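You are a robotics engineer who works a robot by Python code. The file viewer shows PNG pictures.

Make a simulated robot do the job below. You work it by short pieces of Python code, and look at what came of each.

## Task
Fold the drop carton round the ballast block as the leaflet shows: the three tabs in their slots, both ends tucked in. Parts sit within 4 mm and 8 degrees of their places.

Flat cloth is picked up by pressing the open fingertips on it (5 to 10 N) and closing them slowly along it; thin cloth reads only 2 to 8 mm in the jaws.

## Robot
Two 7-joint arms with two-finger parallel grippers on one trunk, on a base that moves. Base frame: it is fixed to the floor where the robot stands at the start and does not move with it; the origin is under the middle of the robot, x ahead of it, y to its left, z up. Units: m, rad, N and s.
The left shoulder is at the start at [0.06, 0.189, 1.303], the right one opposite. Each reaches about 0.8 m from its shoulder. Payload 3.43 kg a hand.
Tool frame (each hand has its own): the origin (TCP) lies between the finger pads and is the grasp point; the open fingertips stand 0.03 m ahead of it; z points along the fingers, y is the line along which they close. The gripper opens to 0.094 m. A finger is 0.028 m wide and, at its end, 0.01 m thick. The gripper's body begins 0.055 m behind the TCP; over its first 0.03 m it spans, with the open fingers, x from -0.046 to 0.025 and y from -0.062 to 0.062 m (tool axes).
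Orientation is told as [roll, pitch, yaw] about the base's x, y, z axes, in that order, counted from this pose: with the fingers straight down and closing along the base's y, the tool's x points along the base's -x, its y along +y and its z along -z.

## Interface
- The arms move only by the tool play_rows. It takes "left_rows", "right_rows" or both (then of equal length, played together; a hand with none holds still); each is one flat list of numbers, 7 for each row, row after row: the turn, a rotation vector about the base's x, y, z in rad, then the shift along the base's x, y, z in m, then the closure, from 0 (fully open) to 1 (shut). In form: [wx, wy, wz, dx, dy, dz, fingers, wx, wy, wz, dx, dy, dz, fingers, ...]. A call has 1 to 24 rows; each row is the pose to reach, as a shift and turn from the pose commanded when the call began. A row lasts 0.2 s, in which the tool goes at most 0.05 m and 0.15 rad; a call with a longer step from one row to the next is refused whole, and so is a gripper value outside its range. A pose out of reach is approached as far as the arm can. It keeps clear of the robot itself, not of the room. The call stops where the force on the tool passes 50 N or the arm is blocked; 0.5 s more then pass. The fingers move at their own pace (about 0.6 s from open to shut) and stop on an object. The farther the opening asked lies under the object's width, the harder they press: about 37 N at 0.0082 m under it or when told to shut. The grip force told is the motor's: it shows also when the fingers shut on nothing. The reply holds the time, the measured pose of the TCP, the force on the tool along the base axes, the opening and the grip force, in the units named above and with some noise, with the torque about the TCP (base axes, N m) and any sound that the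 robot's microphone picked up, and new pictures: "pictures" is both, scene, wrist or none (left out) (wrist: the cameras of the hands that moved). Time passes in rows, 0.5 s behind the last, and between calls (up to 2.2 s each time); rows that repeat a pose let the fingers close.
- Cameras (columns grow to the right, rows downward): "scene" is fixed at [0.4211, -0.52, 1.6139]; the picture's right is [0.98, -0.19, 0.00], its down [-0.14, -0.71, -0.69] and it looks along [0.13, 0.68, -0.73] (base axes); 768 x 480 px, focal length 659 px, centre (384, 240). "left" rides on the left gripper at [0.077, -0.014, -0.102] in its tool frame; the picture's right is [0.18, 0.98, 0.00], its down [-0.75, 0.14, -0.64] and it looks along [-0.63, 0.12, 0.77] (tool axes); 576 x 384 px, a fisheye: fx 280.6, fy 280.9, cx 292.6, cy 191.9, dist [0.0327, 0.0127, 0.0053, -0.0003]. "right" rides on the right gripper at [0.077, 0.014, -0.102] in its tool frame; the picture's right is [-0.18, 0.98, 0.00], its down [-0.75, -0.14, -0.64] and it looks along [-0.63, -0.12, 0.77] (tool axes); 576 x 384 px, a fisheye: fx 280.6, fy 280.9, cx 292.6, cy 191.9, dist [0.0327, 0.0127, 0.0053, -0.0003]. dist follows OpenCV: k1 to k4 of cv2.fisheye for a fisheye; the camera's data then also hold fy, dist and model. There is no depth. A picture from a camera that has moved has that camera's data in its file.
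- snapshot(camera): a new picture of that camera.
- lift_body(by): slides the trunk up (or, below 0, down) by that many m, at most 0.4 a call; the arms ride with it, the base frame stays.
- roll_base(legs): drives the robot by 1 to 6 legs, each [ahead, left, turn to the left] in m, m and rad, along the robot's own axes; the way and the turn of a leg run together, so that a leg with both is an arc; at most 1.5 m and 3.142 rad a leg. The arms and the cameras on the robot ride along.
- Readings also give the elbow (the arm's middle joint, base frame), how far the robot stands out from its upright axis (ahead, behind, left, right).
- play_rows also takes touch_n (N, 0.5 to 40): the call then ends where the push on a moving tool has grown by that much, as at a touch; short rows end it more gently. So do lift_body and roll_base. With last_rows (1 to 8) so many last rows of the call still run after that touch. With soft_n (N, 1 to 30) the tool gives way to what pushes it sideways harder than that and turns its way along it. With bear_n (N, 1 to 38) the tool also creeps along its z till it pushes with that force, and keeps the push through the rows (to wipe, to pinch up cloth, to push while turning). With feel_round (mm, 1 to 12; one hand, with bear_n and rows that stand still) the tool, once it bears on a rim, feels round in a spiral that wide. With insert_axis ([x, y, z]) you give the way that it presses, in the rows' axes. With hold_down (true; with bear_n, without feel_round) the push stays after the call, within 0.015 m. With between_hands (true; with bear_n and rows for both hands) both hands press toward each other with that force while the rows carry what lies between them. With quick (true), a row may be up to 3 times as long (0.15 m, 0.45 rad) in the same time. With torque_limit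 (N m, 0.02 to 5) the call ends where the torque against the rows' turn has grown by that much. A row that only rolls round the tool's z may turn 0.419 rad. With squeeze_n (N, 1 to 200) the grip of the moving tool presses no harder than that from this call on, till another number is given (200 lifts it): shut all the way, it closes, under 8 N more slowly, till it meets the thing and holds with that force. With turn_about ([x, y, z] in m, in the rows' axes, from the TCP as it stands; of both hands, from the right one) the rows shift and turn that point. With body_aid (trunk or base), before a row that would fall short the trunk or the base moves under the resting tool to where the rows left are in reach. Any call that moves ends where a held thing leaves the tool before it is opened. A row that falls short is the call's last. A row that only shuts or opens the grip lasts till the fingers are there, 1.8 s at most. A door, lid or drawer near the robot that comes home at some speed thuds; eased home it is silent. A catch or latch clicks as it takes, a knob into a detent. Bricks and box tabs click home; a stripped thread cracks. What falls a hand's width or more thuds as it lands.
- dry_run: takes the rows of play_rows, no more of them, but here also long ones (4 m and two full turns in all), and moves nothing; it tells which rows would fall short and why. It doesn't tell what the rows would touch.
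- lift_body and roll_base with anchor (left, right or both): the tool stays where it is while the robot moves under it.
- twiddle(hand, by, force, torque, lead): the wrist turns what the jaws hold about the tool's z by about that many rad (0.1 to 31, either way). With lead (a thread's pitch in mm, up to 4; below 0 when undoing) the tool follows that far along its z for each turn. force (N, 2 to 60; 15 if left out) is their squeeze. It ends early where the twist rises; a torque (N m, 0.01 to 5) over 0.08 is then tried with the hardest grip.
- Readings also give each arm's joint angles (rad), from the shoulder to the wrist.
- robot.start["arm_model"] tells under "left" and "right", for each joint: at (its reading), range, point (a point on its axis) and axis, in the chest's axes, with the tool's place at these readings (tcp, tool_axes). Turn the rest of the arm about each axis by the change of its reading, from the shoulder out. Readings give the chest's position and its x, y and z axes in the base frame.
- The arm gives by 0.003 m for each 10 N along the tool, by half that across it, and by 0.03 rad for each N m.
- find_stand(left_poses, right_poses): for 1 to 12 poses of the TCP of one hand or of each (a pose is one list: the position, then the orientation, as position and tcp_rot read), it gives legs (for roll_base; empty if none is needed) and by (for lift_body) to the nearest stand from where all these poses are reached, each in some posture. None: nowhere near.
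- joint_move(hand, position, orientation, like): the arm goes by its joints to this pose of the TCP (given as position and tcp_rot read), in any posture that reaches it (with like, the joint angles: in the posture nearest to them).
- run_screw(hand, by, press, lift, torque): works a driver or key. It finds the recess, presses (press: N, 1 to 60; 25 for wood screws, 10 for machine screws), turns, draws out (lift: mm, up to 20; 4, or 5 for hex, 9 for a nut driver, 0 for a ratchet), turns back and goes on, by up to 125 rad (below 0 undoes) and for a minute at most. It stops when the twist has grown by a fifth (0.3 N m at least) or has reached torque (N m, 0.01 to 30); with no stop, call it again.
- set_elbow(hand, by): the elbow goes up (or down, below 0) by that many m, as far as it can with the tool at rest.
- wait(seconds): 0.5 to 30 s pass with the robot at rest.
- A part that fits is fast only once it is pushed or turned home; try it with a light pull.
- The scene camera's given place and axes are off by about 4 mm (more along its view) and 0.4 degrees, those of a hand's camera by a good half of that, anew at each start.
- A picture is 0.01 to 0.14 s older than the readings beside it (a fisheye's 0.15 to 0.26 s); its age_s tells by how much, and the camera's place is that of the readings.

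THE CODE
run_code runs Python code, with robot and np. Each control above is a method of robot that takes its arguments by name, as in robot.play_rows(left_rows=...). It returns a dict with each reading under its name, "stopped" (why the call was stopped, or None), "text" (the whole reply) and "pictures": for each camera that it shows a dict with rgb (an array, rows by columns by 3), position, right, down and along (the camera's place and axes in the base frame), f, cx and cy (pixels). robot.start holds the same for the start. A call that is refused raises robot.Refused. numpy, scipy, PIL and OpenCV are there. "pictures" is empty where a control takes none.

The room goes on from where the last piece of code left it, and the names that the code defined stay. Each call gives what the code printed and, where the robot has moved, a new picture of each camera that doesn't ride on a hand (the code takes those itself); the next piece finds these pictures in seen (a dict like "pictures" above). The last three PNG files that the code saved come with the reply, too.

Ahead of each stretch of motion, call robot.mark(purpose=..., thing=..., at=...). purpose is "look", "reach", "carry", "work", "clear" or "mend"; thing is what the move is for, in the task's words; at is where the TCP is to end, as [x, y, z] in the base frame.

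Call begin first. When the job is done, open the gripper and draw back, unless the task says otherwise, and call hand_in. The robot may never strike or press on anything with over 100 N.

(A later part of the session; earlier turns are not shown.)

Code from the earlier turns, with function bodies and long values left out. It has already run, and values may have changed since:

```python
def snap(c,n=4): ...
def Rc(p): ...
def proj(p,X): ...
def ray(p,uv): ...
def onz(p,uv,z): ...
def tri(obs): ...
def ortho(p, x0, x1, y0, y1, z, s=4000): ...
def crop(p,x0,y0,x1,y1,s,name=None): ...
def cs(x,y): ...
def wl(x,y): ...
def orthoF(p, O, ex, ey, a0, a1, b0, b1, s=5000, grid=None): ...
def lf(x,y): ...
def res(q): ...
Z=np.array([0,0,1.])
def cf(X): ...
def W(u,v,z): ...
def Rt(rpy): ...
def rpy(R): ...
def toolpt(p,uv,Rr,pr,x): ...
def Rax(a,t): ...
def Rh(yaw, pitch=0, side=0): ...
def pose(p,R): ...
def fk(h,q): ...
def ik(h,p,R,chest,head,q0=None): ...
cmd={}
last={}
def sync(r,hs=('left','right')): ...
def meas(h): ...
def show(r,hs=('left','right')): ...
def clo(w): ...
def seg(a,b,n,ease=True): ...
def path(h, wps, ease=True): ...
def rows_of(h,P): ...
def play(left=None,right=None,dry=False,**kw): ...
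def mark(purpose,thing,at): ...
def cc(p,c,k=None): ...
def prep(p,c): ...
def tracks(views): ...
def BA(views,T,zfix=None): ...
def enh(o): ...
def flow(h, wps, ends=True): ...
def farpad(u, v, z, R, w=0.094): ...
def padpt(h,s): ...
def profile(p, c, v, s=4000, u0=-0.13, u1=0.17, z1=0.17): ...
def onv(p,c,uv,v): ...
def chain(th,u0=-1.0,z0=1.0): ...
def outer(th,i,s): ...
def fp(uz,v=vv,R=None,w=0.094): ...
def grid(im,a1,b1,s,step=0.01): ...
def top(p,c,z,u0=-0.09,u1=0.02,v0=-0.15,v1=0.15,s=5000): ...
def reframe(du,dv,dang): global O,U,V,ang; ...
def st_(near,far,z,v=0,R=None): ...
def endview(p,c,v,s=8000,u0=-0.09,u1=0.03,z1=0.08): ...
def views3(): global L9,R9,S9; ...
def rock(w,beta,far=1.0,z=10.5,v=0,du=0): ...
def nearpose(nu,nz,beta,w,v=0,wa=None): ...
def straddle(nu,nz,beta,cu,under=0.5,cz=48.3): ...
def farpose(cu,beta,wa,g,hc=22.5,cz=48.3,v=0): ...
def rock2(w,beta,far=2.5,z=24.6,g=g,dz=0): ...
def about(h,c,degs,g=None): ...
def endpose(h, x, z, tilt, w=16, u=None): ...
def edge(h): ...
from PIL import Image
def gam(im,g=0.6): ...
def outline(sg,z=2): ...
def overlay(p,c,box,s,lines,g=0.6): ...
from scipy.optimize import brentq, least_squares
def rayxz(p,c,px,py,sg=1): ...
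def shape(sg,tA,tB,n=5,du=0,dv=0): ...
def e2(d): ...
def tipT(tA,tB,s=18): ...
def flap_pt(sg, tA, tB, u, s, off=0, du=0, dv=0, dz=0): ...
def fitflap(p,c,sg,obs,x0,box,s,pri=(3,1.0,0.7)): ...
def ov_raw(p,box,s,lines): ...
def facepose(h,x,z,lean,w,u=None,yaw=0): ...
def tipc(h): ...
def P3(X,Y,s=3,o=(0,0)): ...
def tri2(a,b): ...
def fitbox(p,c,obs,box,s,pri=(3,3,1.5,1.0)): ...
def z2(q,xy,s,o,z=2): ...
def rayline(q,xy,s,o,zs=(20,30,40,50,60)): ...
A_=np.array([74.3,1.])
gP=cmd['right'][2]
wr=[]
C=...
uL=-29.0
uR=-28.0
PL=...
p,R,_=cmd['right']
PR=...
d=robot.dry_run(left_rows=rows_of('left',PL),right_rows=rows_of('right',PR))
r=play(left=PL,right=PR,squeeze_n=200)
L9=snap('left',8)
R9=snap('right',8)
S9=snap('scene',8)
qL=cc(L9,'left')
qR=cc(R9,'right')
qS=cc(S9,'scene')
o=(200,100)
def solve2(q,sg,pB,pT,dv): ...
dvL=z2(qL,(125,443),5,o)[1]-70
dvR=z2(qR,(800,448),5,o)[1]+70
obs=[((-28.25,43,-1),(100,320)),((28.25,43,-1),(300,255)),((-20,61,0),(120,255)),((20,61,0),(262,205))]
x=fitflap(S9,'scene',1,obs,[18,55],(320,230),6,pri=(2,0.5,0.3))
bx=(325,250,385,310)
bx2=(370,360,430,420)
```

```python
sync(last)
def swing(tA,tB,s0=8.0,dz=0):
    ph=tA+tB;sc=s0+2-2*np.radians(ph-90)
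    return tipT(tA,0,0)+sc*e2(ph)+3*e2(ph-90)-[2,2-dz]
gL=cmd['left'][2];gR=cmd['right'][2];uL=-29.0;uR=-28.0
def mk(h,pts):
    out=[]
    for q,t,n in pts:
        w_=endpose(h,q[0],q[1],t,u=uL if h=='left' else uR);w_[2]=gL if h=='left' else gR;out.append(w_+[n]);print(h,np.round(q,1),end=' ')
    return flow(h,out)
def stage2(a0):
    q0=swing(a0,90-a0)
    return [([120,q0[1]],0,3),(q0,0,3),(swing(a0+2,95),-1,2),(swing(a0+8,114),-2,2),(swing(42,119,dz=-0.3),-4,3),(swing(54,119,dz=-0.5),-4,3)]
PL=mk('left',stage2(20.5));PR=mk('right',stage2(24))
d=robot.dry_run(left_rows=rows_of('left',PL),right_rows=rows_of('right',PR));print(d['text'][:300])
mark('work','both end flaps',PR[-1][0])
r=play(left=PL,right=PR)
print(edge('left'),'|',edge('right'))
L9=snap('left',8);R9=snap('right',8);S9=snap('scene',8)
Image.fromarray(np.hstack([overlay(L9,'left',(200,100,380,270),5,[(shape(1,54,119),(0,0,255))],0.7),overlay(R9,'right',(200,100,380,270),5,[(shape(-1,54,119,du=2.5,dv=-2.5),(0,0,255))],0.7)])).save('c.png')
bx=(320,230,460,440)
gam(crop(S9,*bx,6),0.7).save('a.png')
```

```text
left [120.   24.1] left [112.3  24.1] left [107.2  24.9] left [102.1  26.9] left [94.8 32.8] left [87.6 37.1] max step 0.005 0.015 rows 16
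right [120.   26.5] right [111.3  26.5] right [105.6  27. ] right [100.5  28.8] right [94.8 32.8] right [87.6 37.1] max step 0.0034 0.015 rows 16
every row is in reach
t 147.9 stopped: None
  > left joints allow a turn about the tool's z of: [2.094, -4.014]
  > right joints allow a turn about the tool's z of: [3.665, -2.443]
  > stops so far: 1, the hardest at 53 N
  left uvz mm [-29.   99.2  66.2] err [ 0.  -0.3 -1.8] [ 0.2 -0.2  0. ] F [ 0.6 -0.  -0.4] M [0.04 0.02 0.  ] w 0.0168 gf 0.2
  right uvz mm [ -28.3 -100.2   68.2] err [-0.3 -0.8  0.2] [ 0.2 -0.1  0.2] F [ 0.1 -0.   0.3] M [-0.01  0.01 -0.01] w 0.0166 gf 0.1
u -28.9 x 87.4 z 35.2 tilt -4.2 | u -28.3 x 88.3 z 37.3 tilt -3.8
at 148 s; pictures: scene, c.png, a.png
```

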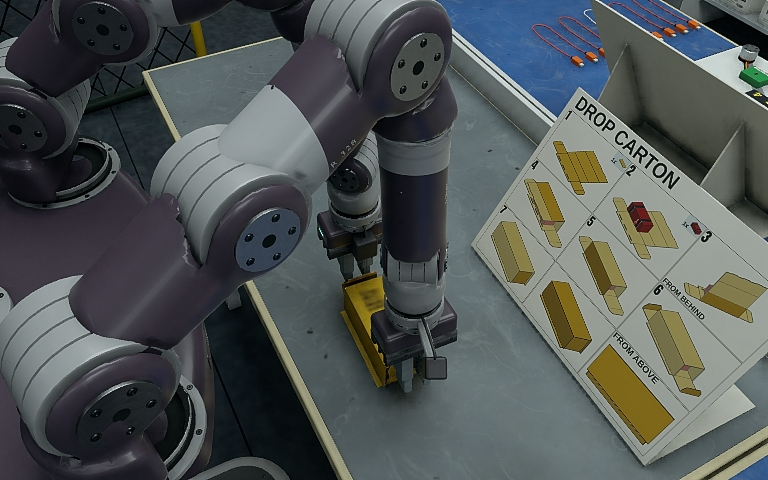

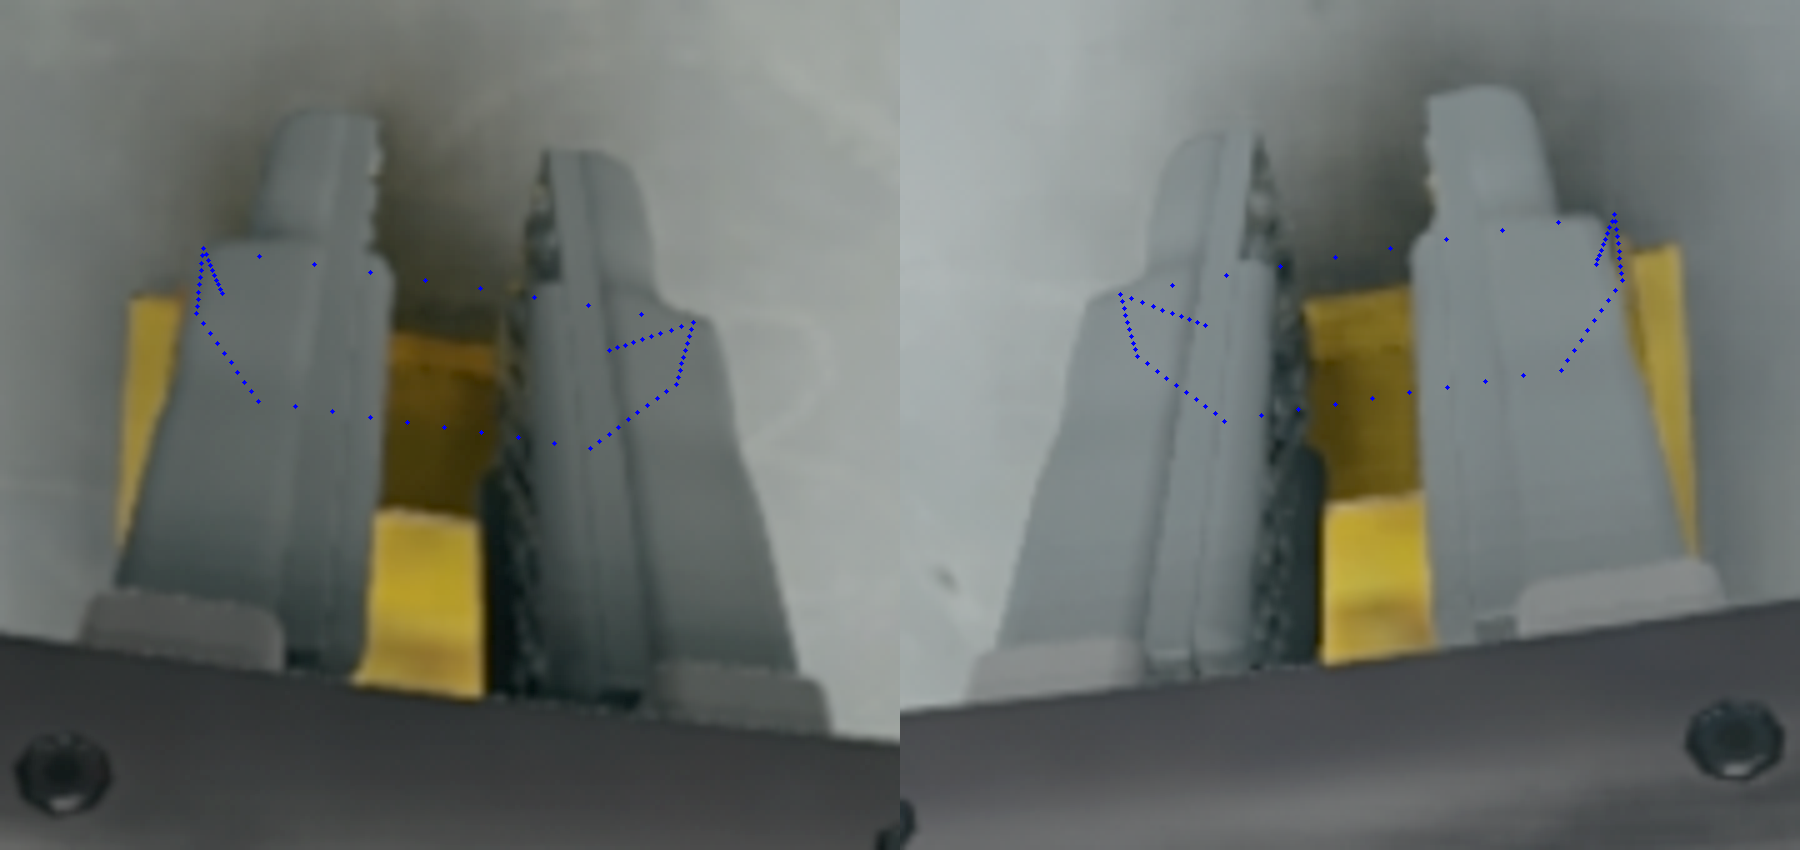

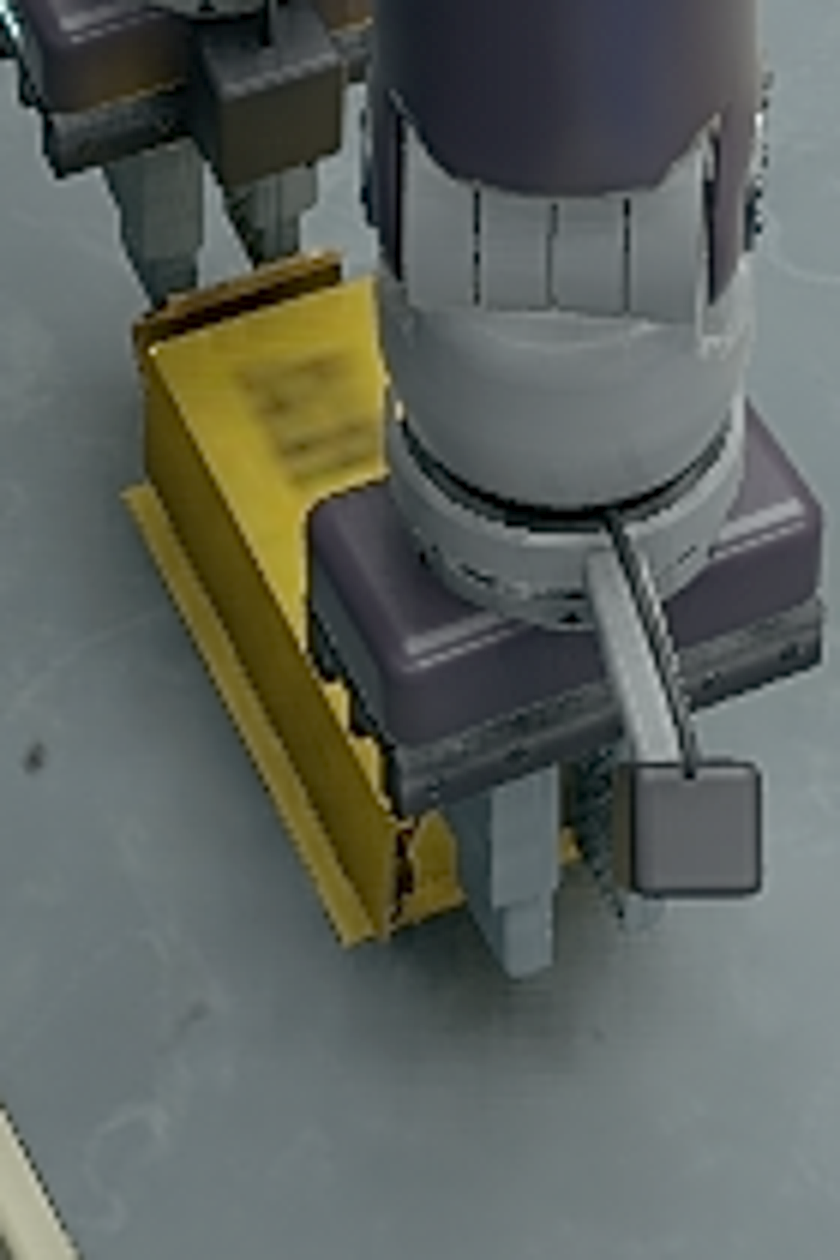

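```python
qL=cc(L9,'left');qR=cc(R9,'right');qS=cc(S9,'scene')
print('lip L',z2(qL,(132,297),5,o),'lip R',z2(qR,(778,245),5,o),'scene lips',z2(qS,(122,492),6,(320,230)),z2(qS,(345,946),6,(320,230)),'top',z2(qS,(152,350),6,(320,230),47))
for nm,q,xy in[('L B',qL,(440,372)),('L T',qL,(428,512)),('R B',qR,(460,350)),('R T',qR,(475,497))]:
    print(nm,[tuple(map(float,a[1:])) for a in rayline(q,xy,5,o,(35,40,45,50,55))])
obs=[((-28.25,51,0),(135,322)),((28.25,51,0),(342,264)),((-20,61,0),(167,299)),((20,61,0),(330,251))]
x=fitflap(S9,'scene',1,obs,[63,57],(320,230),6,pri=(2,0.8,0.3))
Image.fromarray(np.hstack([overlay(L9,'left',(240,140,340,230),9,[(shape(1,66,55,dv=0.5),(0,0,255))],0.7),overlay(R9,'right',(240,140,340,230),9,[(shape(-1,66,55,du=2.5,dv=-3.5),(0,0,255))],0.7)])).save('c.png')
bx=(330,255,390,305);bx2=(370,350,430,400)
Image.fromarray(np.hstack([overlay(S9,'scene',bx,14,[(shape(1,x[0],x[1],du=x[2],dv=x[3]),(255,0,0))]),overlay(S9,'scene',bx2,14,[(shape(-1,66,52,du=1,dv=-1.5),(255,0,0))])])).save('a.png')
```

```text
lip L [-70.3  68.9   2. ] lip R [-66.9 -75.1   2. ] scene lips [-68.2  68.1   2. ] [-68.1 -73.2   2. ] top [-56.2  72.7  47. ]
L B [(84.0, 35.0), (87.1, 40.0), (90.2, 45.0), (93.3, 50.0), (96.4, 55.0)]
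L T [(63.3, 35.0), (67.1, 40.0), (70.9, 45.0), (74.8, 50.0), (78.6, 55.0)]
R B [(-85.8, 35.0), (-88.8, 40.0), (-91.9, 45.0), (-94.9, 50.0), (-97.9, 55.0)]
R T [(-64.2, 35.0), (-68.0, 40.0), (-71.8, 45.0), (-75.6, 50.0), (-79.4, 55.0)]
tA,tB,du,dv,dz [76.2 33.4 -0.6 -0.  -0. ] +- [3.  7.9 0.5 0.8 0.3] res [-0.   1.4  1.6 -2.1  0.8  0.6 -2.2  0.  -0.3 -0.  -0. ]
at 148 s; pictures: c.png, a.png
```

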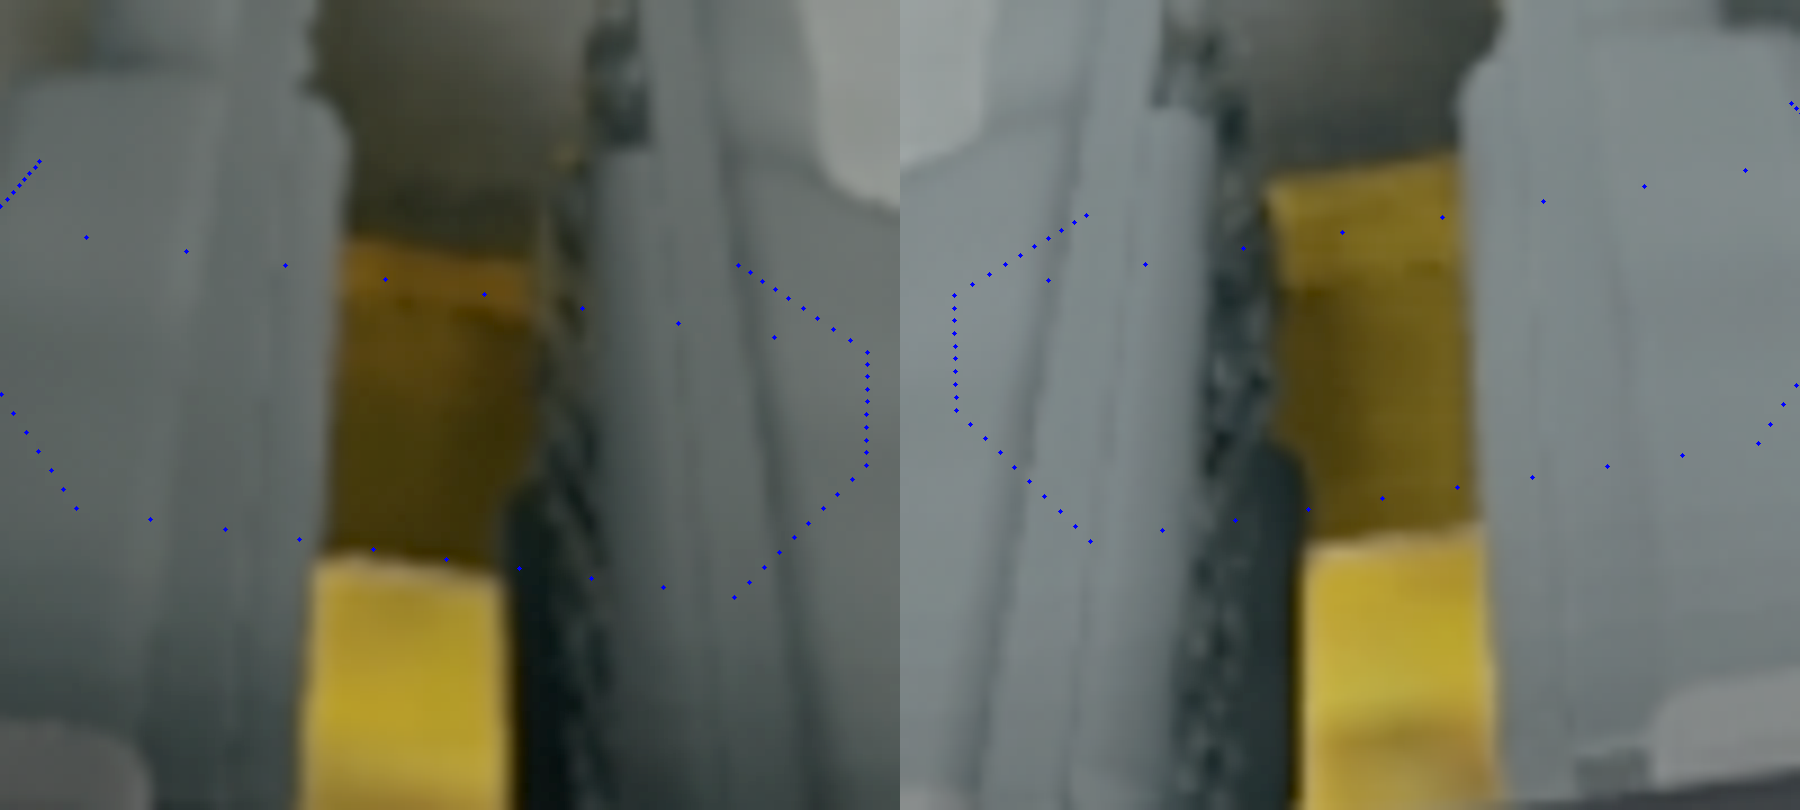

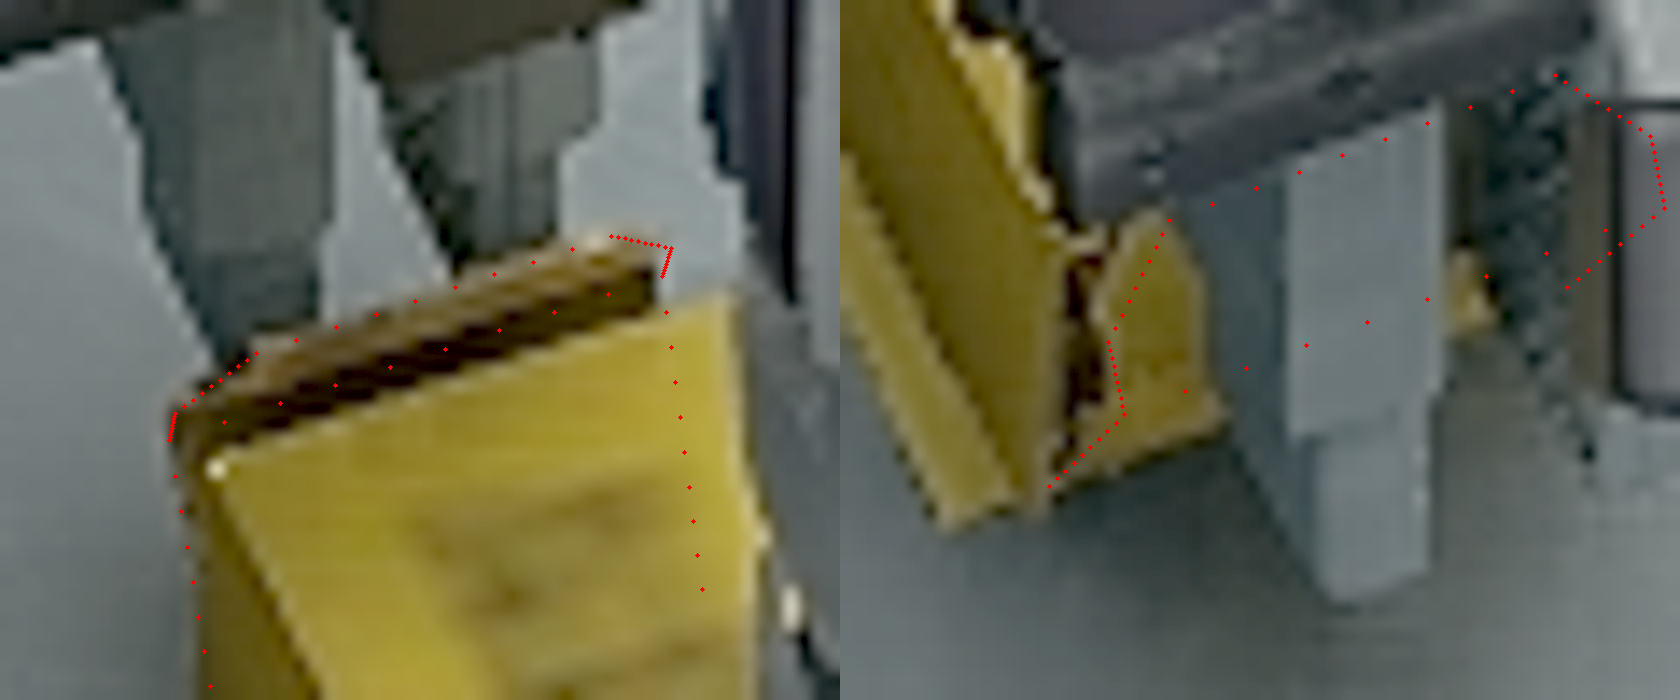

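```python
reframe(0,-0.0023,0)
from scipy.optimize import minimize
ss=np.arange(0,18.01,0.5)
LOC=np.array([(1,s,1.) for s in ss]+[(1,s,-1.) for s in ss[8:]]+[(1,18,0)]+[(0,s,1.) for s in np.arange(28,43.01,1)])
def card(th):
    a,b=np.radians(th[0]),np.radians(th[0]+th[1])
    ea=np.array([np.cos(a),np.sin(a)]);eb=np.array([np.cos(b),np.sin(b)]);na=np.array([ea[1],-ea[0]]);nb=np.array([eb[1],-eb[0]])
    t=LOC[:,0:1];s=LOC[:,1:2];of=LOC[:,2:3]
    return np.array([71,1.])+t*(43*ea+s*eb+of*nb)+(1-t)*(s*ea+of*na)
def sdbox(P,c,ax,hx,hy,r):
    ay=np.array([-ax[1],ax[0]]);d=P-c;l=np.stack([d@ax,d@ay],1);q=np.abs(l)-[hx-r,hy-r];m=np.maximum(q,0);n_=np.linalg.norm(m,axis=1)
    sd=n_+np.minimum(q.max(1),0)-r
    g=np.where((n_>1e-9)[:,None],m/np.maximum(n_,1e-9)[:,None],(q==q.max(1,keepdims=True))*1.0)*np.sign(l)
    return sd,g[:,0:1]*ax+g[:,1:2]*ay
def bodies(P,f):
    ax=e2(-f[2]);ay=e2(90-f[2])
    return [sdbox(P,f[:2]+14*ax+30*ay,ax,14,30,1.8),sdbox(P,np.array([25,46.]),np.array([1.,0]),50,1,0.2)]
def simul(wp,th,pl,mu,muc=0.4,k=0.3,K=3.0,step=0.5,log=False):
    th=np.array(th,float);pl=np.array(pl,float);wp=np.array(wp,float);f0=wp[0];out=[]
    for a,b in zip(wp,wp[1:]):
        n=max(2,int(np.linalg.norm((b-a)[:2])/step))
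        for t in np.linspace(0,1,n+1)[1:]:
            f=a+(b-a)*t;P0=card(th);th1=th.copy();Ns=None
            cur=bodies(P0,f0)
            for it in range(2):
                info=[]
                for j,(sd,g) in enumerate(cur):
                    i=sd.argmin();info.append((i,max(0,-sd[i])*(K if j==0 else 10),np.array([-g[i,1],g[i,0]])))
                def E(x):
                    P=card(x);e=0.5*k*np.pi/180*((x-pl)**2).sum()
                    for j,(sd,g) in enumerate(bodies(P,f)):
                        e+=0.5*(K if j==0 else 10)*min(0,sd.min())**2;i,N,tt=info[j]
                        sl=(P[i]-P0[i]-((f-f0)[:2] if j==0 else 0))@tt;e+=(mu if j==0 else muc)*N*np.sqrt(sl*sl+1e-4)
                    return e+2e-3*((x-th)**2).sum()
                th1=minimize(E,th1,method='Nelder-Mead',options=dict(xatol=0.02,fatol=1e-5,initial_simplex=[th1,th1+[0.5,0],th1+[0,1]])).x
                cur=bodies(card(th1),f)
            th=th1;f0=f;pl=np.clip(pl,(th-24)/1.42,(th+24)/1.42)
        out.append(th.round(0))
    return np.array(out),tipT(*th)
import time;t0=time.time()
base=[(88.5,36,-4),(88.5,43,-4),(86.5,50,-4),(85.5,46,-4),(85.5,41,-4),(85.5,38.5,-4),(81,39.5,-4),(75.5,42,-4)]
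for mu in(0.3,0.5):
    o_,T=simul(base,(67,50),(30,50),mu);print(mu,o_.tolist(),T.round(1))
print(time.time()-t0)
old=[(120,24.1,0),(112.3,24.1,0),(107.2,24.9,-1),(102.1,26.9,-2),(94.8,32.8,-4),(88.5,36,-4)]
for mu in(0.3,0.5,0.75):
    o_,T=simul(old,(20,52),(20,52),mu);print('old',mu,o_.tolist())
```

```text
0.3 [[64.0, 53.0], [60.0, 58.0], [61.0, 71.0], [57.0, 98.0], [55.0, 112.0], [56.0, 113.0], [64.0, 108.0]] [72.1 42.2]
0.5 [[64.0, 53.0], [60.0, 57.0], [56.0, 79.0], [52.0, 101.0], [50.0, 111.0], [57.0, 114.0], [65.0, 108.0]] [71.4 42.2]
7.028581380844116
old 0.3 [[27.0, 57.0], [35.0, 56.0], [46.0, 52.0], [58.0, 52.0], [68.0, 53.0]]
old 0.5 [[26.0, 58.0], [35.0, 56.0], [46.0, 51.0], [58.0, 53.0], [68.0, 53.0]]
old 0.75 [[23.0, 65.0], [27.0, 87.0], [32.0, 113.0], [45.0, 119.0], [54.0, 126.0]]
at 148 s; pictures: none, as the robot has not moved
```

```python
base=[(88.5,36,-4),(88.5,43,-4),(86.5,48.5,-4),(86,45,-4),(86,40.5,-4),(86,37.5,-4),(81,39,-4),(75.5,42,-4),(75.5,48,-4)]
t0=time.time()
for mu,ex,ez,pl in[(0.3,0,0,(30,50)),(0.3,-2,-2,(30,50)),(0.3,2,2,(30,50)),(0.3,-2,2,(30,50)),(0.3,2,-2,(33,45)),(0.55,0,0,(30,50)),(0.55,-2,-2,(33,45)),(0.55,2,2,(33,45)),(0.2,0,0,(30,50))]:
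    wp=np.array(base)+[ex,ez,0];wp[-2:,0]=np.maximum(wp[-2:,0],75.3)
    o_,T=simul(wp,(64,pl[1]),pl,mu,step=0.7);print(mu,ex,ez,o_.astype(int).tolist(),T.round(1))
print(time.time()-t0)
```

```text
0.3 0 0 [[64, 53], [62, 57], [62, 69], [71, 52], [71, 50], [78, 50], [85, 29], [84, 32]] [67.1 59.9]
0.3 -2 -2 [[70, 51], [67, 56], [71, 57], [74, 50], [74, 50], [81, 40], [85, 26], [84, 31]] [68.3 60.1]
0.3 2 2 [[59, 55], [57, 58], [57, 66], [61, 72], [68, 52], [75, 50], [80, 47], [73, 56]] [72.3 56.1]
0.3 -2 2 [[65, 54], [62, 60], [63, 69], [69, 71], [74, 51], [80, 45], [84, 32], [84, 33]] [67.1 59.8]
0.3 2 -2 [[63, 47], [62, 50], [65, 52], [68, 45], [68, 45], [76, 45], [83, 31], [83, 32]] [69.  60.1]
0.55 0 0 [[64, 53], [62, 57], [58, 78], [54, 101], [52, 115], [60, 117], [68, 108], [34, 69]] [102.6  42.7]
0.55 -2 -2 [[70, 46], [68, 50], [71, 55], [74, 45], [74, 45], [81, 38], [85, 26], [84, 31]] [68.3 60.1]
0.55 2 2 [[60, 49], [60, 51], [57, 66], [53, 87], [51, 102], [57, 104], [61, 101], [65, 75]] [75.5 51.5]
0.2 0 0 [[64, 54], [61, 60], [64, 64], [71, 51], [71, 50], [78, 50], [85, 29], [84, 32]] [67.1 59.9]
24.038238286972046
at 148 s; pictures: none, as the robot has not moved
```

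```python
def ev(a): return np.stack([np.cos(a),np.sin(a)],-1)
def perp(v): return np.stack([-v[...,1],v[...,0]],-1)
def dot(a,b): return (a*b).sum(-1)
def fsim(WP,th,pl,mu,muc,ns=14,k=17.,rf=1.8,Kf=3.0,y=24,H=1.42):
    # WP: (N,m,3); th,pl: (N,2) deg
    N=len(th);th=np.radians(th).copy();pl=np.radians(pl).copy();A0=np.array([71,1.]);ft=np.zeros((N,7));out=[];f0=WP[:,0];y=np.radians(y)
    def cons(th,f):
        ea=ev(th[:,0]);eb=ev(th.sum(1));B=A0+43*ea;T=B+17.3*eb
        ax=ev(-np.radians(f[:,2]));ay=perp(ax);Q=f[:,:2]+rf*(ax+ay);C=[]
        def seg(Q,P0,e,lo,L,r,onT,fin,strict):
            s=dot(Q-P0,e);sc=np.clip(s,lo,L);c=P0+sc[:,None]*e;v=c-Q;d=np.linalg.norm(v,axis=1)+1e-9;n=v/d[:,None]
            pen=r+1-d
            if strict: pen=np.where(s>L,-1,pen)
            C.append((c-n,n,pen,onT,fin))
        seg(Q,B,eb,0,17.3,rf,1,1,0);seg(Q,A0+0*B,ea,0,43,rf,0,1,1)
        for P,onT in((T,1),(B,0)):
            lx=dot(P-Q,ax);ly=dot(P-Q,ay);side=ly>lx
            n=np.where(side[:,None],-ax,-ay);pen=np.where(side,np.where(ly>0,lx+rf+1,-1),np.where((lx>0)&(lx<25),ly+rf+1,-1))
            C.append((P-n,n,pen,onT,1))
        seg(np.array([74.3,46.3])+0*B,B,eb,0,17.3,0.7,1,0,0);seg(np.array([74.3,45.7])+0*B,B,eb,0,17.3,0.7,1,0,0)
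        up=T[:,1]>46;n=np.where(up[:,None],[0,1.],[0,-1.]);C.append((T-n,n,np.where(T[:,0]<74.3,2-np.abs(T[:,1]-46),-1),1,0))
        return C,B
    for j in range(WP.shape[1]-1):
        for t in np.linspace(0,1,ns+1)[1:]:
            f=WP[:,j]+(WP[:,j+1]-WP[:,j])*t;th0=th.copy();ft0=ft.copy()
            for it in range(6):
                C,B=cons(th,f);g=-k*(th-pl)-25*(th-th0);Hm=np.zeros((N,2,2));Hm[:,0,0]=Hm[:,1,1]=k+25
                for i,(c,n,pen,onT,fin) in enumerate(C):
                    K=Kf if fin else 6.;J=np.stack([perp(c-A0),perp(c-B)*onT],1);tt=perp(n);Jn=(J*n[:,None]).sum(2);Jt=(J*tt[:,None]).sum(2)
                    Nn=K*np.maximum(pen,0);mv=((f-f0)[:,:2]-np.radians((f-f0)[:,2:3])*perp(c-f[:,:2]))*fin
                    tr=ft0[:,i]-3*(dot(Jt,th-th0)-dot(mv,tt));lim=(mu if fin else muc)*Nn;ft[:,i]=np.clip(tr,-lim,lim)
                    kt=3*np.minimum(1,lim/(np.abs(tr)+1e-9))
                    g+=Jn*Nn[:,None]+Jt*ft[:,i:i+1];Hm+=(K*(pen>0))[:,None,None]*Jn[:,:,None]*Jn[:,None,:]+kt[:,None,None]*Jt[:,:,None]*Jt[:,None,:]
                th=th+np.clip(np.linalg.solve(Hm,g[...,None])[...,0],-0.04,0.04)
            th[:,0]=np.maximum(th[:,0],0);f0=f;pl=np.clip(pl,(th-y)/H,(th+y)/H)
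        out.append(np.degrees(th))
    return np.stack(out,1)
import itertools
cases=np.array(list(itertools.product([0.43,0.6,0.75],[-1.5,0,1.5],[-2,0,2],[0,1])))
def run(wp,th0=None,cases=cases,ns=14,muc=0.3):
    wp=np.array(wp,float);WP=np.repeat(wp[None],len(cases),0);WP[:,:,0]+=cases[:,1:2];WP[:,:,1]+=cases[:,2:3]
    pl=np.where(cases[:,3:4]>0,[34,45.],[30,52.]) if th0 is None else np.where(cases[:,3:4]>0,[23,45.],[20,52.])
    th=pl.copy()
    if th0 is None: th[:,0]=60
    return fsim(WP,th,pl,cases[:,0],muc,ns)
t0=time.time();o_=run(old,1,ns=24);print(time.time()-t0)
for c,a in zip(cases,o_):
    if c[1]==0: print(c,a[-1].round(0))
```

```text
2.135099172592163
[ 0.43  0.   -2.    0.  ] [68. 52.]
[ 0.43  0.   -2.    1.  ] [68. 45.]
[0.43 0.   0.   0.  ] [68. 52.]
[0.43 0.   0.   1.  ] [68. 45.]
[0.43 0.   2.   0.  ] [ 57. 110.]
[0.43 0.   2.   1.  ] [68. 45.]
[ 0.6  0.  -2.   0. ] [ 46. 126.]
[ 0.6  0.  -2.   1. ] [68. 45.]
[0.6 0.  0.  0. ] [ 51. 120.]
[0.6 0.  0.  1. ] [ 53. 123.]
[0.6 0.  2.  0. ] [ 50. 108.]
[0.6 0.  2.  1. ] [ 57. 110.]
[ 0.75  0.   -2.    0.  ] [ 49. 130.]
[ 0.75  0.   -2.    1.  ] [ 49. 130.]
[0.75 0.   0.   0.  ] [ 49. 118.]
[0.75 0.   0.   1.  ] [ 52. 121.]
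[0.75 0.   2.   0.  ] [ 48. 108.]
[0.75 0.   2.   1.  ] [ 51. 108.]
at 148 s; pictures: none, as the robot has not moved
```

```python
cases=np.array(list(itertools.product([0.38,0.52],[-1.5,1.5],[-1.5,1.5],[0,1]))+[[0.45,0,0,0],[0.45,0,0,1]])
def mkwp(p): return [(92,36,-4),(p[0]+2,p[1]-5,p[8]),(p[0],p[1],p[8]),(p[2],p[3],p[8]),(p[4],p[5],-3),(p[6],p[7],-3),(76,p[9],-3)]
def batch(Ps,ns=10):
    WP=np.repeat(np.array([mkwp(p) for p in Ps],float),len(cases),0);cs=np.tile(cases,(len(Ps),1))
    WP[:,:-1,0]+=cs[:,1:2];WP[:,:,1]+=cs[:,2:3]
    pl=np.where(cs[:,3:4]>0,[34,45.],[30,52.]);th=pl.copy();th[:,0]=56
    o_=fsim(WP,th,pl,cs[:,0],0.3,ns);e=o_[:,-1];T=np.array([71,1.])+43*ev(np.radians(e[:,0]))+18*ev(np.radians(e.sum(1)))
    ok=(T[:,1]<45.2)&(e[:,1]>95);ins=75-T[:,0]
    sc=ok*(0.5+0.5*np.clip(ins/6,-1,1))-0.01*np.maximum(o_[:,:,1].max(1)-120,0)
    return sc.reshape(len(Ps),-1),o_.reshape(len(Ps),len(cases),-1,2),(ins*ok).reshape(len(Ps),-1)
rng=np.random.default_rng(0);m=np.array([85,51,84,45,85,39,81,39.5,0,41.5]);sd=np.array([3,2,2.5,2,2.5,2,2,1.5,4,1])
t0=time.time()
for it in range(7):
    Ps=m+sd*rng.standard_normal((70,10));Ps[0]=m
    sc,_,_=batch(Ps);s=sc.mean(1);i=np.argsort(-s)[:10];m=Ps[i].mean(0);sd=0.5*sd+0.5*Ps[i].std(0)
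    print(it,s[0].round(2),s.max().round(2),m.round(1),round(time.time()-t0))
    if time.time()-t0>45: break
```

```text
0 0.57 0.72 [86.4 50.  84.1 45.7 85.5 38.9 81.8 40.8 -2.6 41.7] 4
1 0.73 0.73 [87.6 49.3 84.1 45.6 86.3 38.9 81.3 41.5 -4.3 42.1] 9
2 0.78 0.79 [87.4 49.  84.2 46.  86.5 39.1 82.3 41.7 -6.8 41.8] 13
3 0.8 0.84 [86.6 49.1 84.  45.3 86.8 40.1 81.5 41.9 -7.7 41.7] 16
4 0.81 0.83 [87.1 48.7 84.2 45.4 86.2 40.7 82.  41.9 -6.8 41.6] 20
5 0.82 0.85 [86.9 48.4 83.9 45.4 86.1 41.1 81.9 41.9 -7.7 41.5] 24
6 0.83 0.84 [87.1 48.3 84.  45.2 86.3 41.  82.1 41.7 -7.1 41.6] 28
at 148 s; pictures: none, as the robot has not moved
```

```python
sc,o_,ins=batch([m],ns=20)
for c,a,i in zip(cases,o_[0],ins[0]): print(c,a.round(0).astype(int).tolist(),i.round(1))
for nm,p in {'A':[86.5,49.5,84.3,45.5,86.3,40.5,82,41.3,-7,41.7],'B':[86,51,84,46.5,86.3,40.3,82,41,-7,41.7],'C':[86,51,84,46.5,86.3,39.5,82,40.5,-4,41.7]}.items():
    sc,o2,ins=batch([np.array(p)],ns=20);print(nm,sc.mean().round(2),ins[0].round(0),o2[0][:,:,1].max(1).round(0))
```

```text
[ 0.38 -1.5  -1.5   0.  ] [[61, 50], [64, 59], [64, 86], [58, 109], [63, 114], [64, 116]] 3.1
[ 0.38 -1.5  -1.5   1.  ] [[61, 49], [66, 52], [66, 83], [59, 109], [64, 114], [65, 116]] 3.6
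[ 0.38 -1.5   1.5   0.  ] [[61, 64], [62, 56], [61, 78], [55, 94], [60, 97], [65, 102]] 3.5
[ 0.38 -1.5   1.5   1.  ] [[61, 65], [64, 52], [63, 75], [56, 93], [61, 97], [65, 102]] 3.5
[ 0.38  1.5  -1.5   0.  ] [[61, 55], [60, 59], [59, 84], [53, 101], [58, 107], [64, 116]] 3.0
[ 0.38  1.5  -1.5   1.  ] [[62, 47], [62, 50], [62, 78], [55, 100], [61, 108], [65, 116]] 3.6
[0.38 1.5  1.5  0.  ] [[58, 57], [57, 60], [56, 79], [49, 92], [54, 96], [63, 103]] 2.1
[0.38 1.5  1.5  1.  ] [[60, 49], [60, 52], [59, 73], [52, 89], [57, 93], [65, 102]] 3.5
[ 0.52 -1.5  -1.5   0.  ] [[62, 47], [66, 53], [65, 84], [59, 109], [65, 115], [70, 122]] 7.2
[ 0.52 -1.5  -1.5   1.  ] [[62, 45], [66, 51], [65, 83], [59, 109], [65, 115], [71, 122]] 7.3
[ 0.52 -1.5   1.5   0.  ] [[63, 60], [63, 55], [62, 77], [55, 94], [61, 97], [65, 102]] 3.6
[ 0.52 -1.5   1.5   1.  ] [[63, 58], [64, 51], [63, 75], [56, 93], [61, 96], [65, 102]] 3.7
[ 0.52  1.5  -1.5   0.  ] [[61, 55], [60, 58], [59, 83], [53, 101], [58, 107], [67, 118]] 5.4
[ 0.52  1.5  -1.5   1.  ] [[62, 47], [62, 50], [61, 80], [54, 101], [60, 108], [69, 120]] 6.6
[0.52 1.5  1.5  0.  ] [[59, 57], [57, 59], [56, 78], [49, 92], [54, 96], [63, 103]] 2.3
[0.52 1.5  1.5  1.  ] [[60, 49], [60, 51], [58, 74], [52, 89], [57, 94], [65, 102]] 3.7
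[0.45 0.   0.   0.  ] [[59, 68], [61, 57], [60, 80], [54, 97], [59, 102], [67, 110]] 5.3
[0.45 0.   0.   1.  ] [[60, 66], [63, 51], [62, 77], [55, 97], [61, 102], [69, 110]] 6.2
A 0.8 [3. 4. 3. 4. 3. 4. 1. 4. 6. 7. 3. 4. 4. 5. 1. 3. 4. 5.] [116. 116. 102. 102. 116. 116. 104. 102. 119. 120. 102. 102. 117. 118.
 103. 102. 109. 109.]
B 0.64 [ 2.  3.  1.  2.  2.  3. -0.  2.  5.  5.  1.  2.  3.  4. -0.  1.  2.  3.] [115. 116. 103. 103. 115. 116.  59. 103. 117. 118. 103. 103. 116. 117.
  58. 103. 109. 109.]
C 0.63 [ 2.  2.  1.  2.  2.  3. -0.  3.  4.  5.  1.  2.  3.  4. -0.  1.  3.  3.] [117. 117. 104. 104. 115. 116.  59. 103. 119. 119. 104. 104. 116. 117.
  58. 103. 109. 109.]
at 148 s; pictures: none, as the robot has not moved
```

```python
sync(last);print(edge('left'),'|',edge('right'))
uL=-29.3;uR=-28.3
PL=mk('left',[((89.5,43),-6,3),((87.0,48.6),-7,3)]);PR=mk('right',[((88.5,43.5),-6,3),((87.0,48.6),-7,3)])
mark('work','both tongues',PR[-1][0])
r=play(left=PL,right=PR)
print(edge('left'),'|',edge('right'))
def look(shL,shR):
    global L9,R9,S9,qL,qR,qS
    L9=snap('left',8);R9=snap('right',8);S9=snap('scene',8);qL=cc(L9,'left');qR=cc(R9,'right');qS=cc(S9,'scene')
    Image.fromarray(np.hstack([overlay(L9,'left',(200,100,380,270),5,[(shape(1,*shL,dv=1),(0,0,255))],0.7),overlay(R9,'right',(200,100,380,270),5,[(shape(-1,*shR,du=2,dv=-2.7),(0,0,255))],0.7)])).save('c.png')
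    bx=(330,255,390,305);bx2=(370,350,430,400)
    Image.fromarray(np.hstack([overlay(S9,'scene',bx,14,[(shape(1,*shL),(255,0,0))]),overlay(S9,'scene',bx2,14,[(shape(-1,*shR,du=1),(255,0,0))])])).save('a.png')
look((61,57),(63,51))
```

```text
u -28.9 x 89.7 z 35.2 tilt -4.2 | u -28.3 x 86.0 z 37.3 tilt -3.8
left [89.5 43. ] left [87.  48.6] max step 0.003 0.012 rows 6
right [88.5 43.5] right [87.  48.6] max step 0.0025 0.015 rows 6
t 149.5 stopped: None
  > left joints allow a turn about the tool's z of: [2.269, -3.84]
  > right joints allow a turn about the tool's z of: [3.491, -2.443]
  > stops so far: 1, the hardest at 53 N
  left uvz mm [-29.9  98.2  79.4] err [-0.6  1.  -0.7] [-0.4  0.1 -0.2] F [-0.3  0.7 -0.1] M [-0.02 -0.05 -0.01] w 0.0168 gf 0.1
  right uvz mm [-28.3 -95.4  80.2] err [0.  1.9 0.1] [-0.1  0.2 -0.3] F [ 1.   0.6 -0.2] M [-0.04  0.01  0.02] w 0.0166 gf 0.1
u -30.0 x 87.8 z 48.0 tilt -6.6 | u -28.3 x 85.2 z 48.7 tilt -7.1
at 150 s; pictures: scene, c.png, a.png
```

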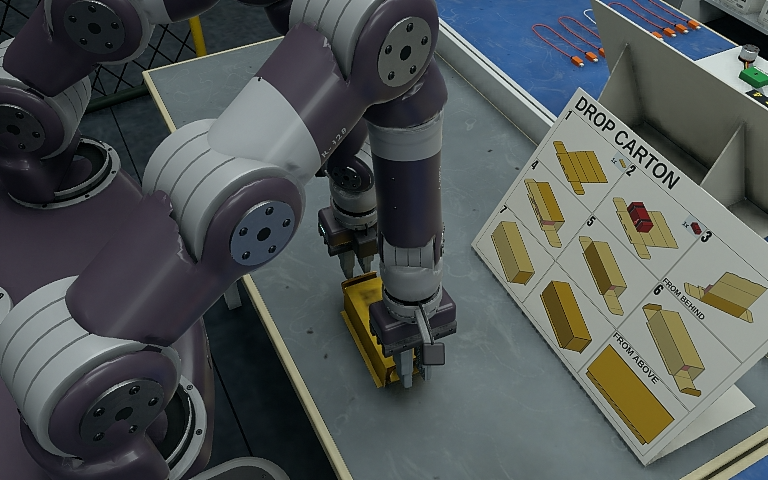

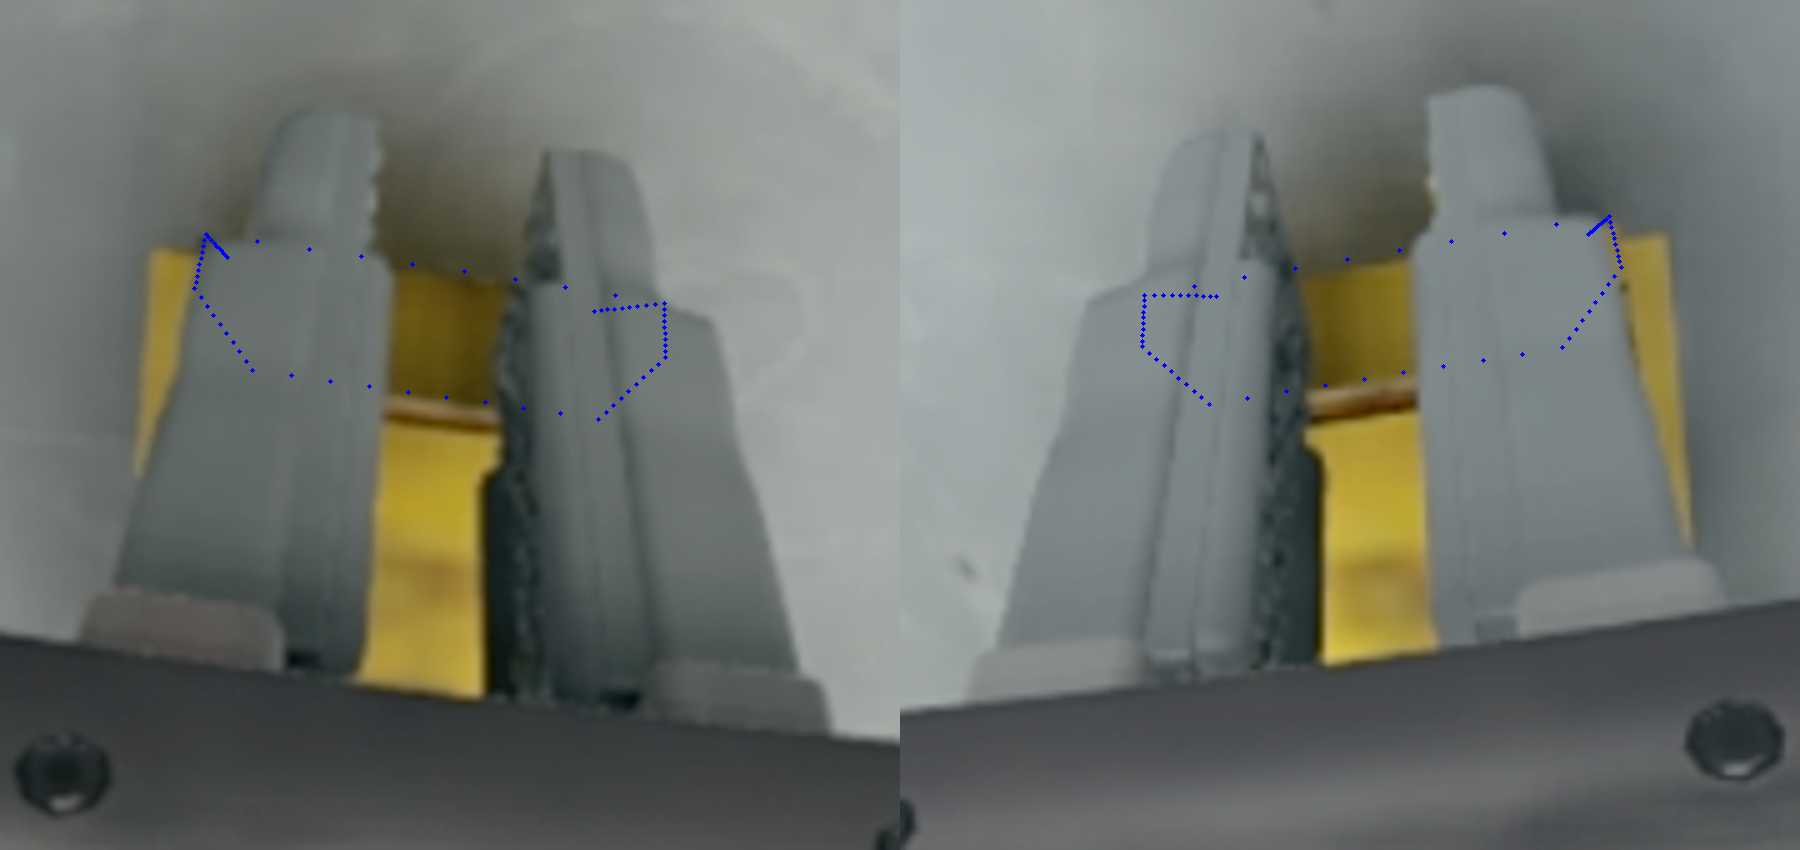

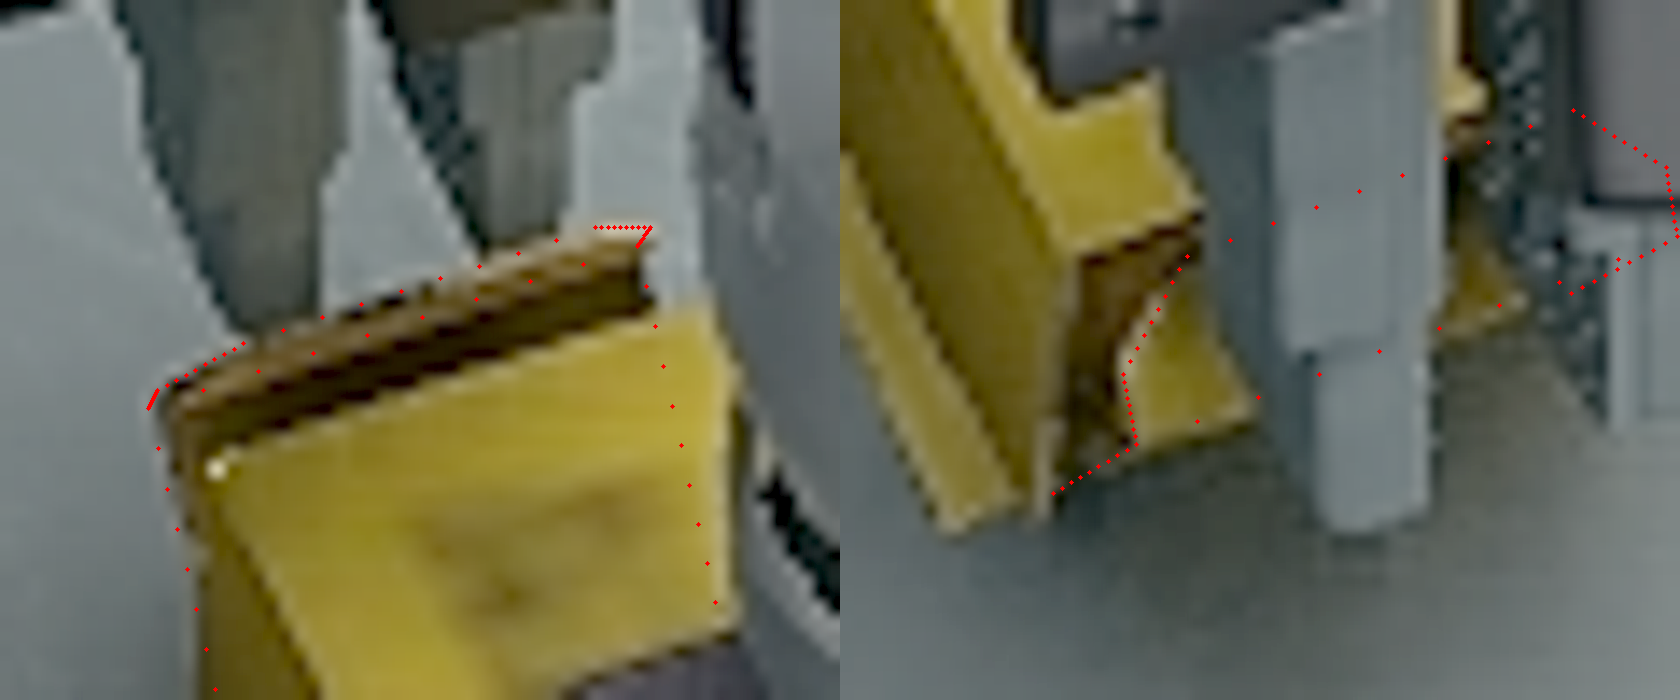

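```python
reframe(0,0.0011,0);sync(last)
pts=[((84.2,45.2),-7,3),((85.5,42.3),-6,2),((86.2,40.2),-4,2),((85,39.8),-3,2)]
PL=mk('left',pts);PR=mk('right',pts)
mark('work','both tongues',PR[-1][0])
r=play(left=PL,right=PR)
print(edge('left'),'|',edge('right'))
look((57,103),(57,103))
```

```text
left [84.2 45.2] left [85.5 42.3] left [86.2 40.2] left [85.  39.8] max step 0.002 0.017 rows 9
right [84.2 45.2] right [85.5 42.3] right [86.2 40.2] right [85.  39.8] max step 0.0019 0.017 rows 9
t 151.7 stopped: None
  > left joints allow a turn about the tool's z of: [2.094, -4.014]
  > right joints allow a turn about the tool's z of: [3.84, -2.269]
  > stops so far: 1, the hardest at 53 N
  left uvz mm [-29.9  97.7  72.7] err [-0.6  0.3  2.2] [0.7 0.3 0.1] F [-0.9  0.7  1.9] M [ 0.    0.   -0.01] w 0.0168 gf 0.0
  right uvz mm [ -26.9 -100.1   72. ] err [ 1.4 -2.7  1.5] [-0.  -0.2  0.3] F [-0.2 -0.9  2. ] M [0. 0. 0.] w 0.0166 gf 0.1
u -30.1 x 85.7 z 41.9 tilt -3.7 | u -26.9 x 87.7 z 41.3 tilt -3.0
at 152 s; pictures: scene, c.png, a.png
```

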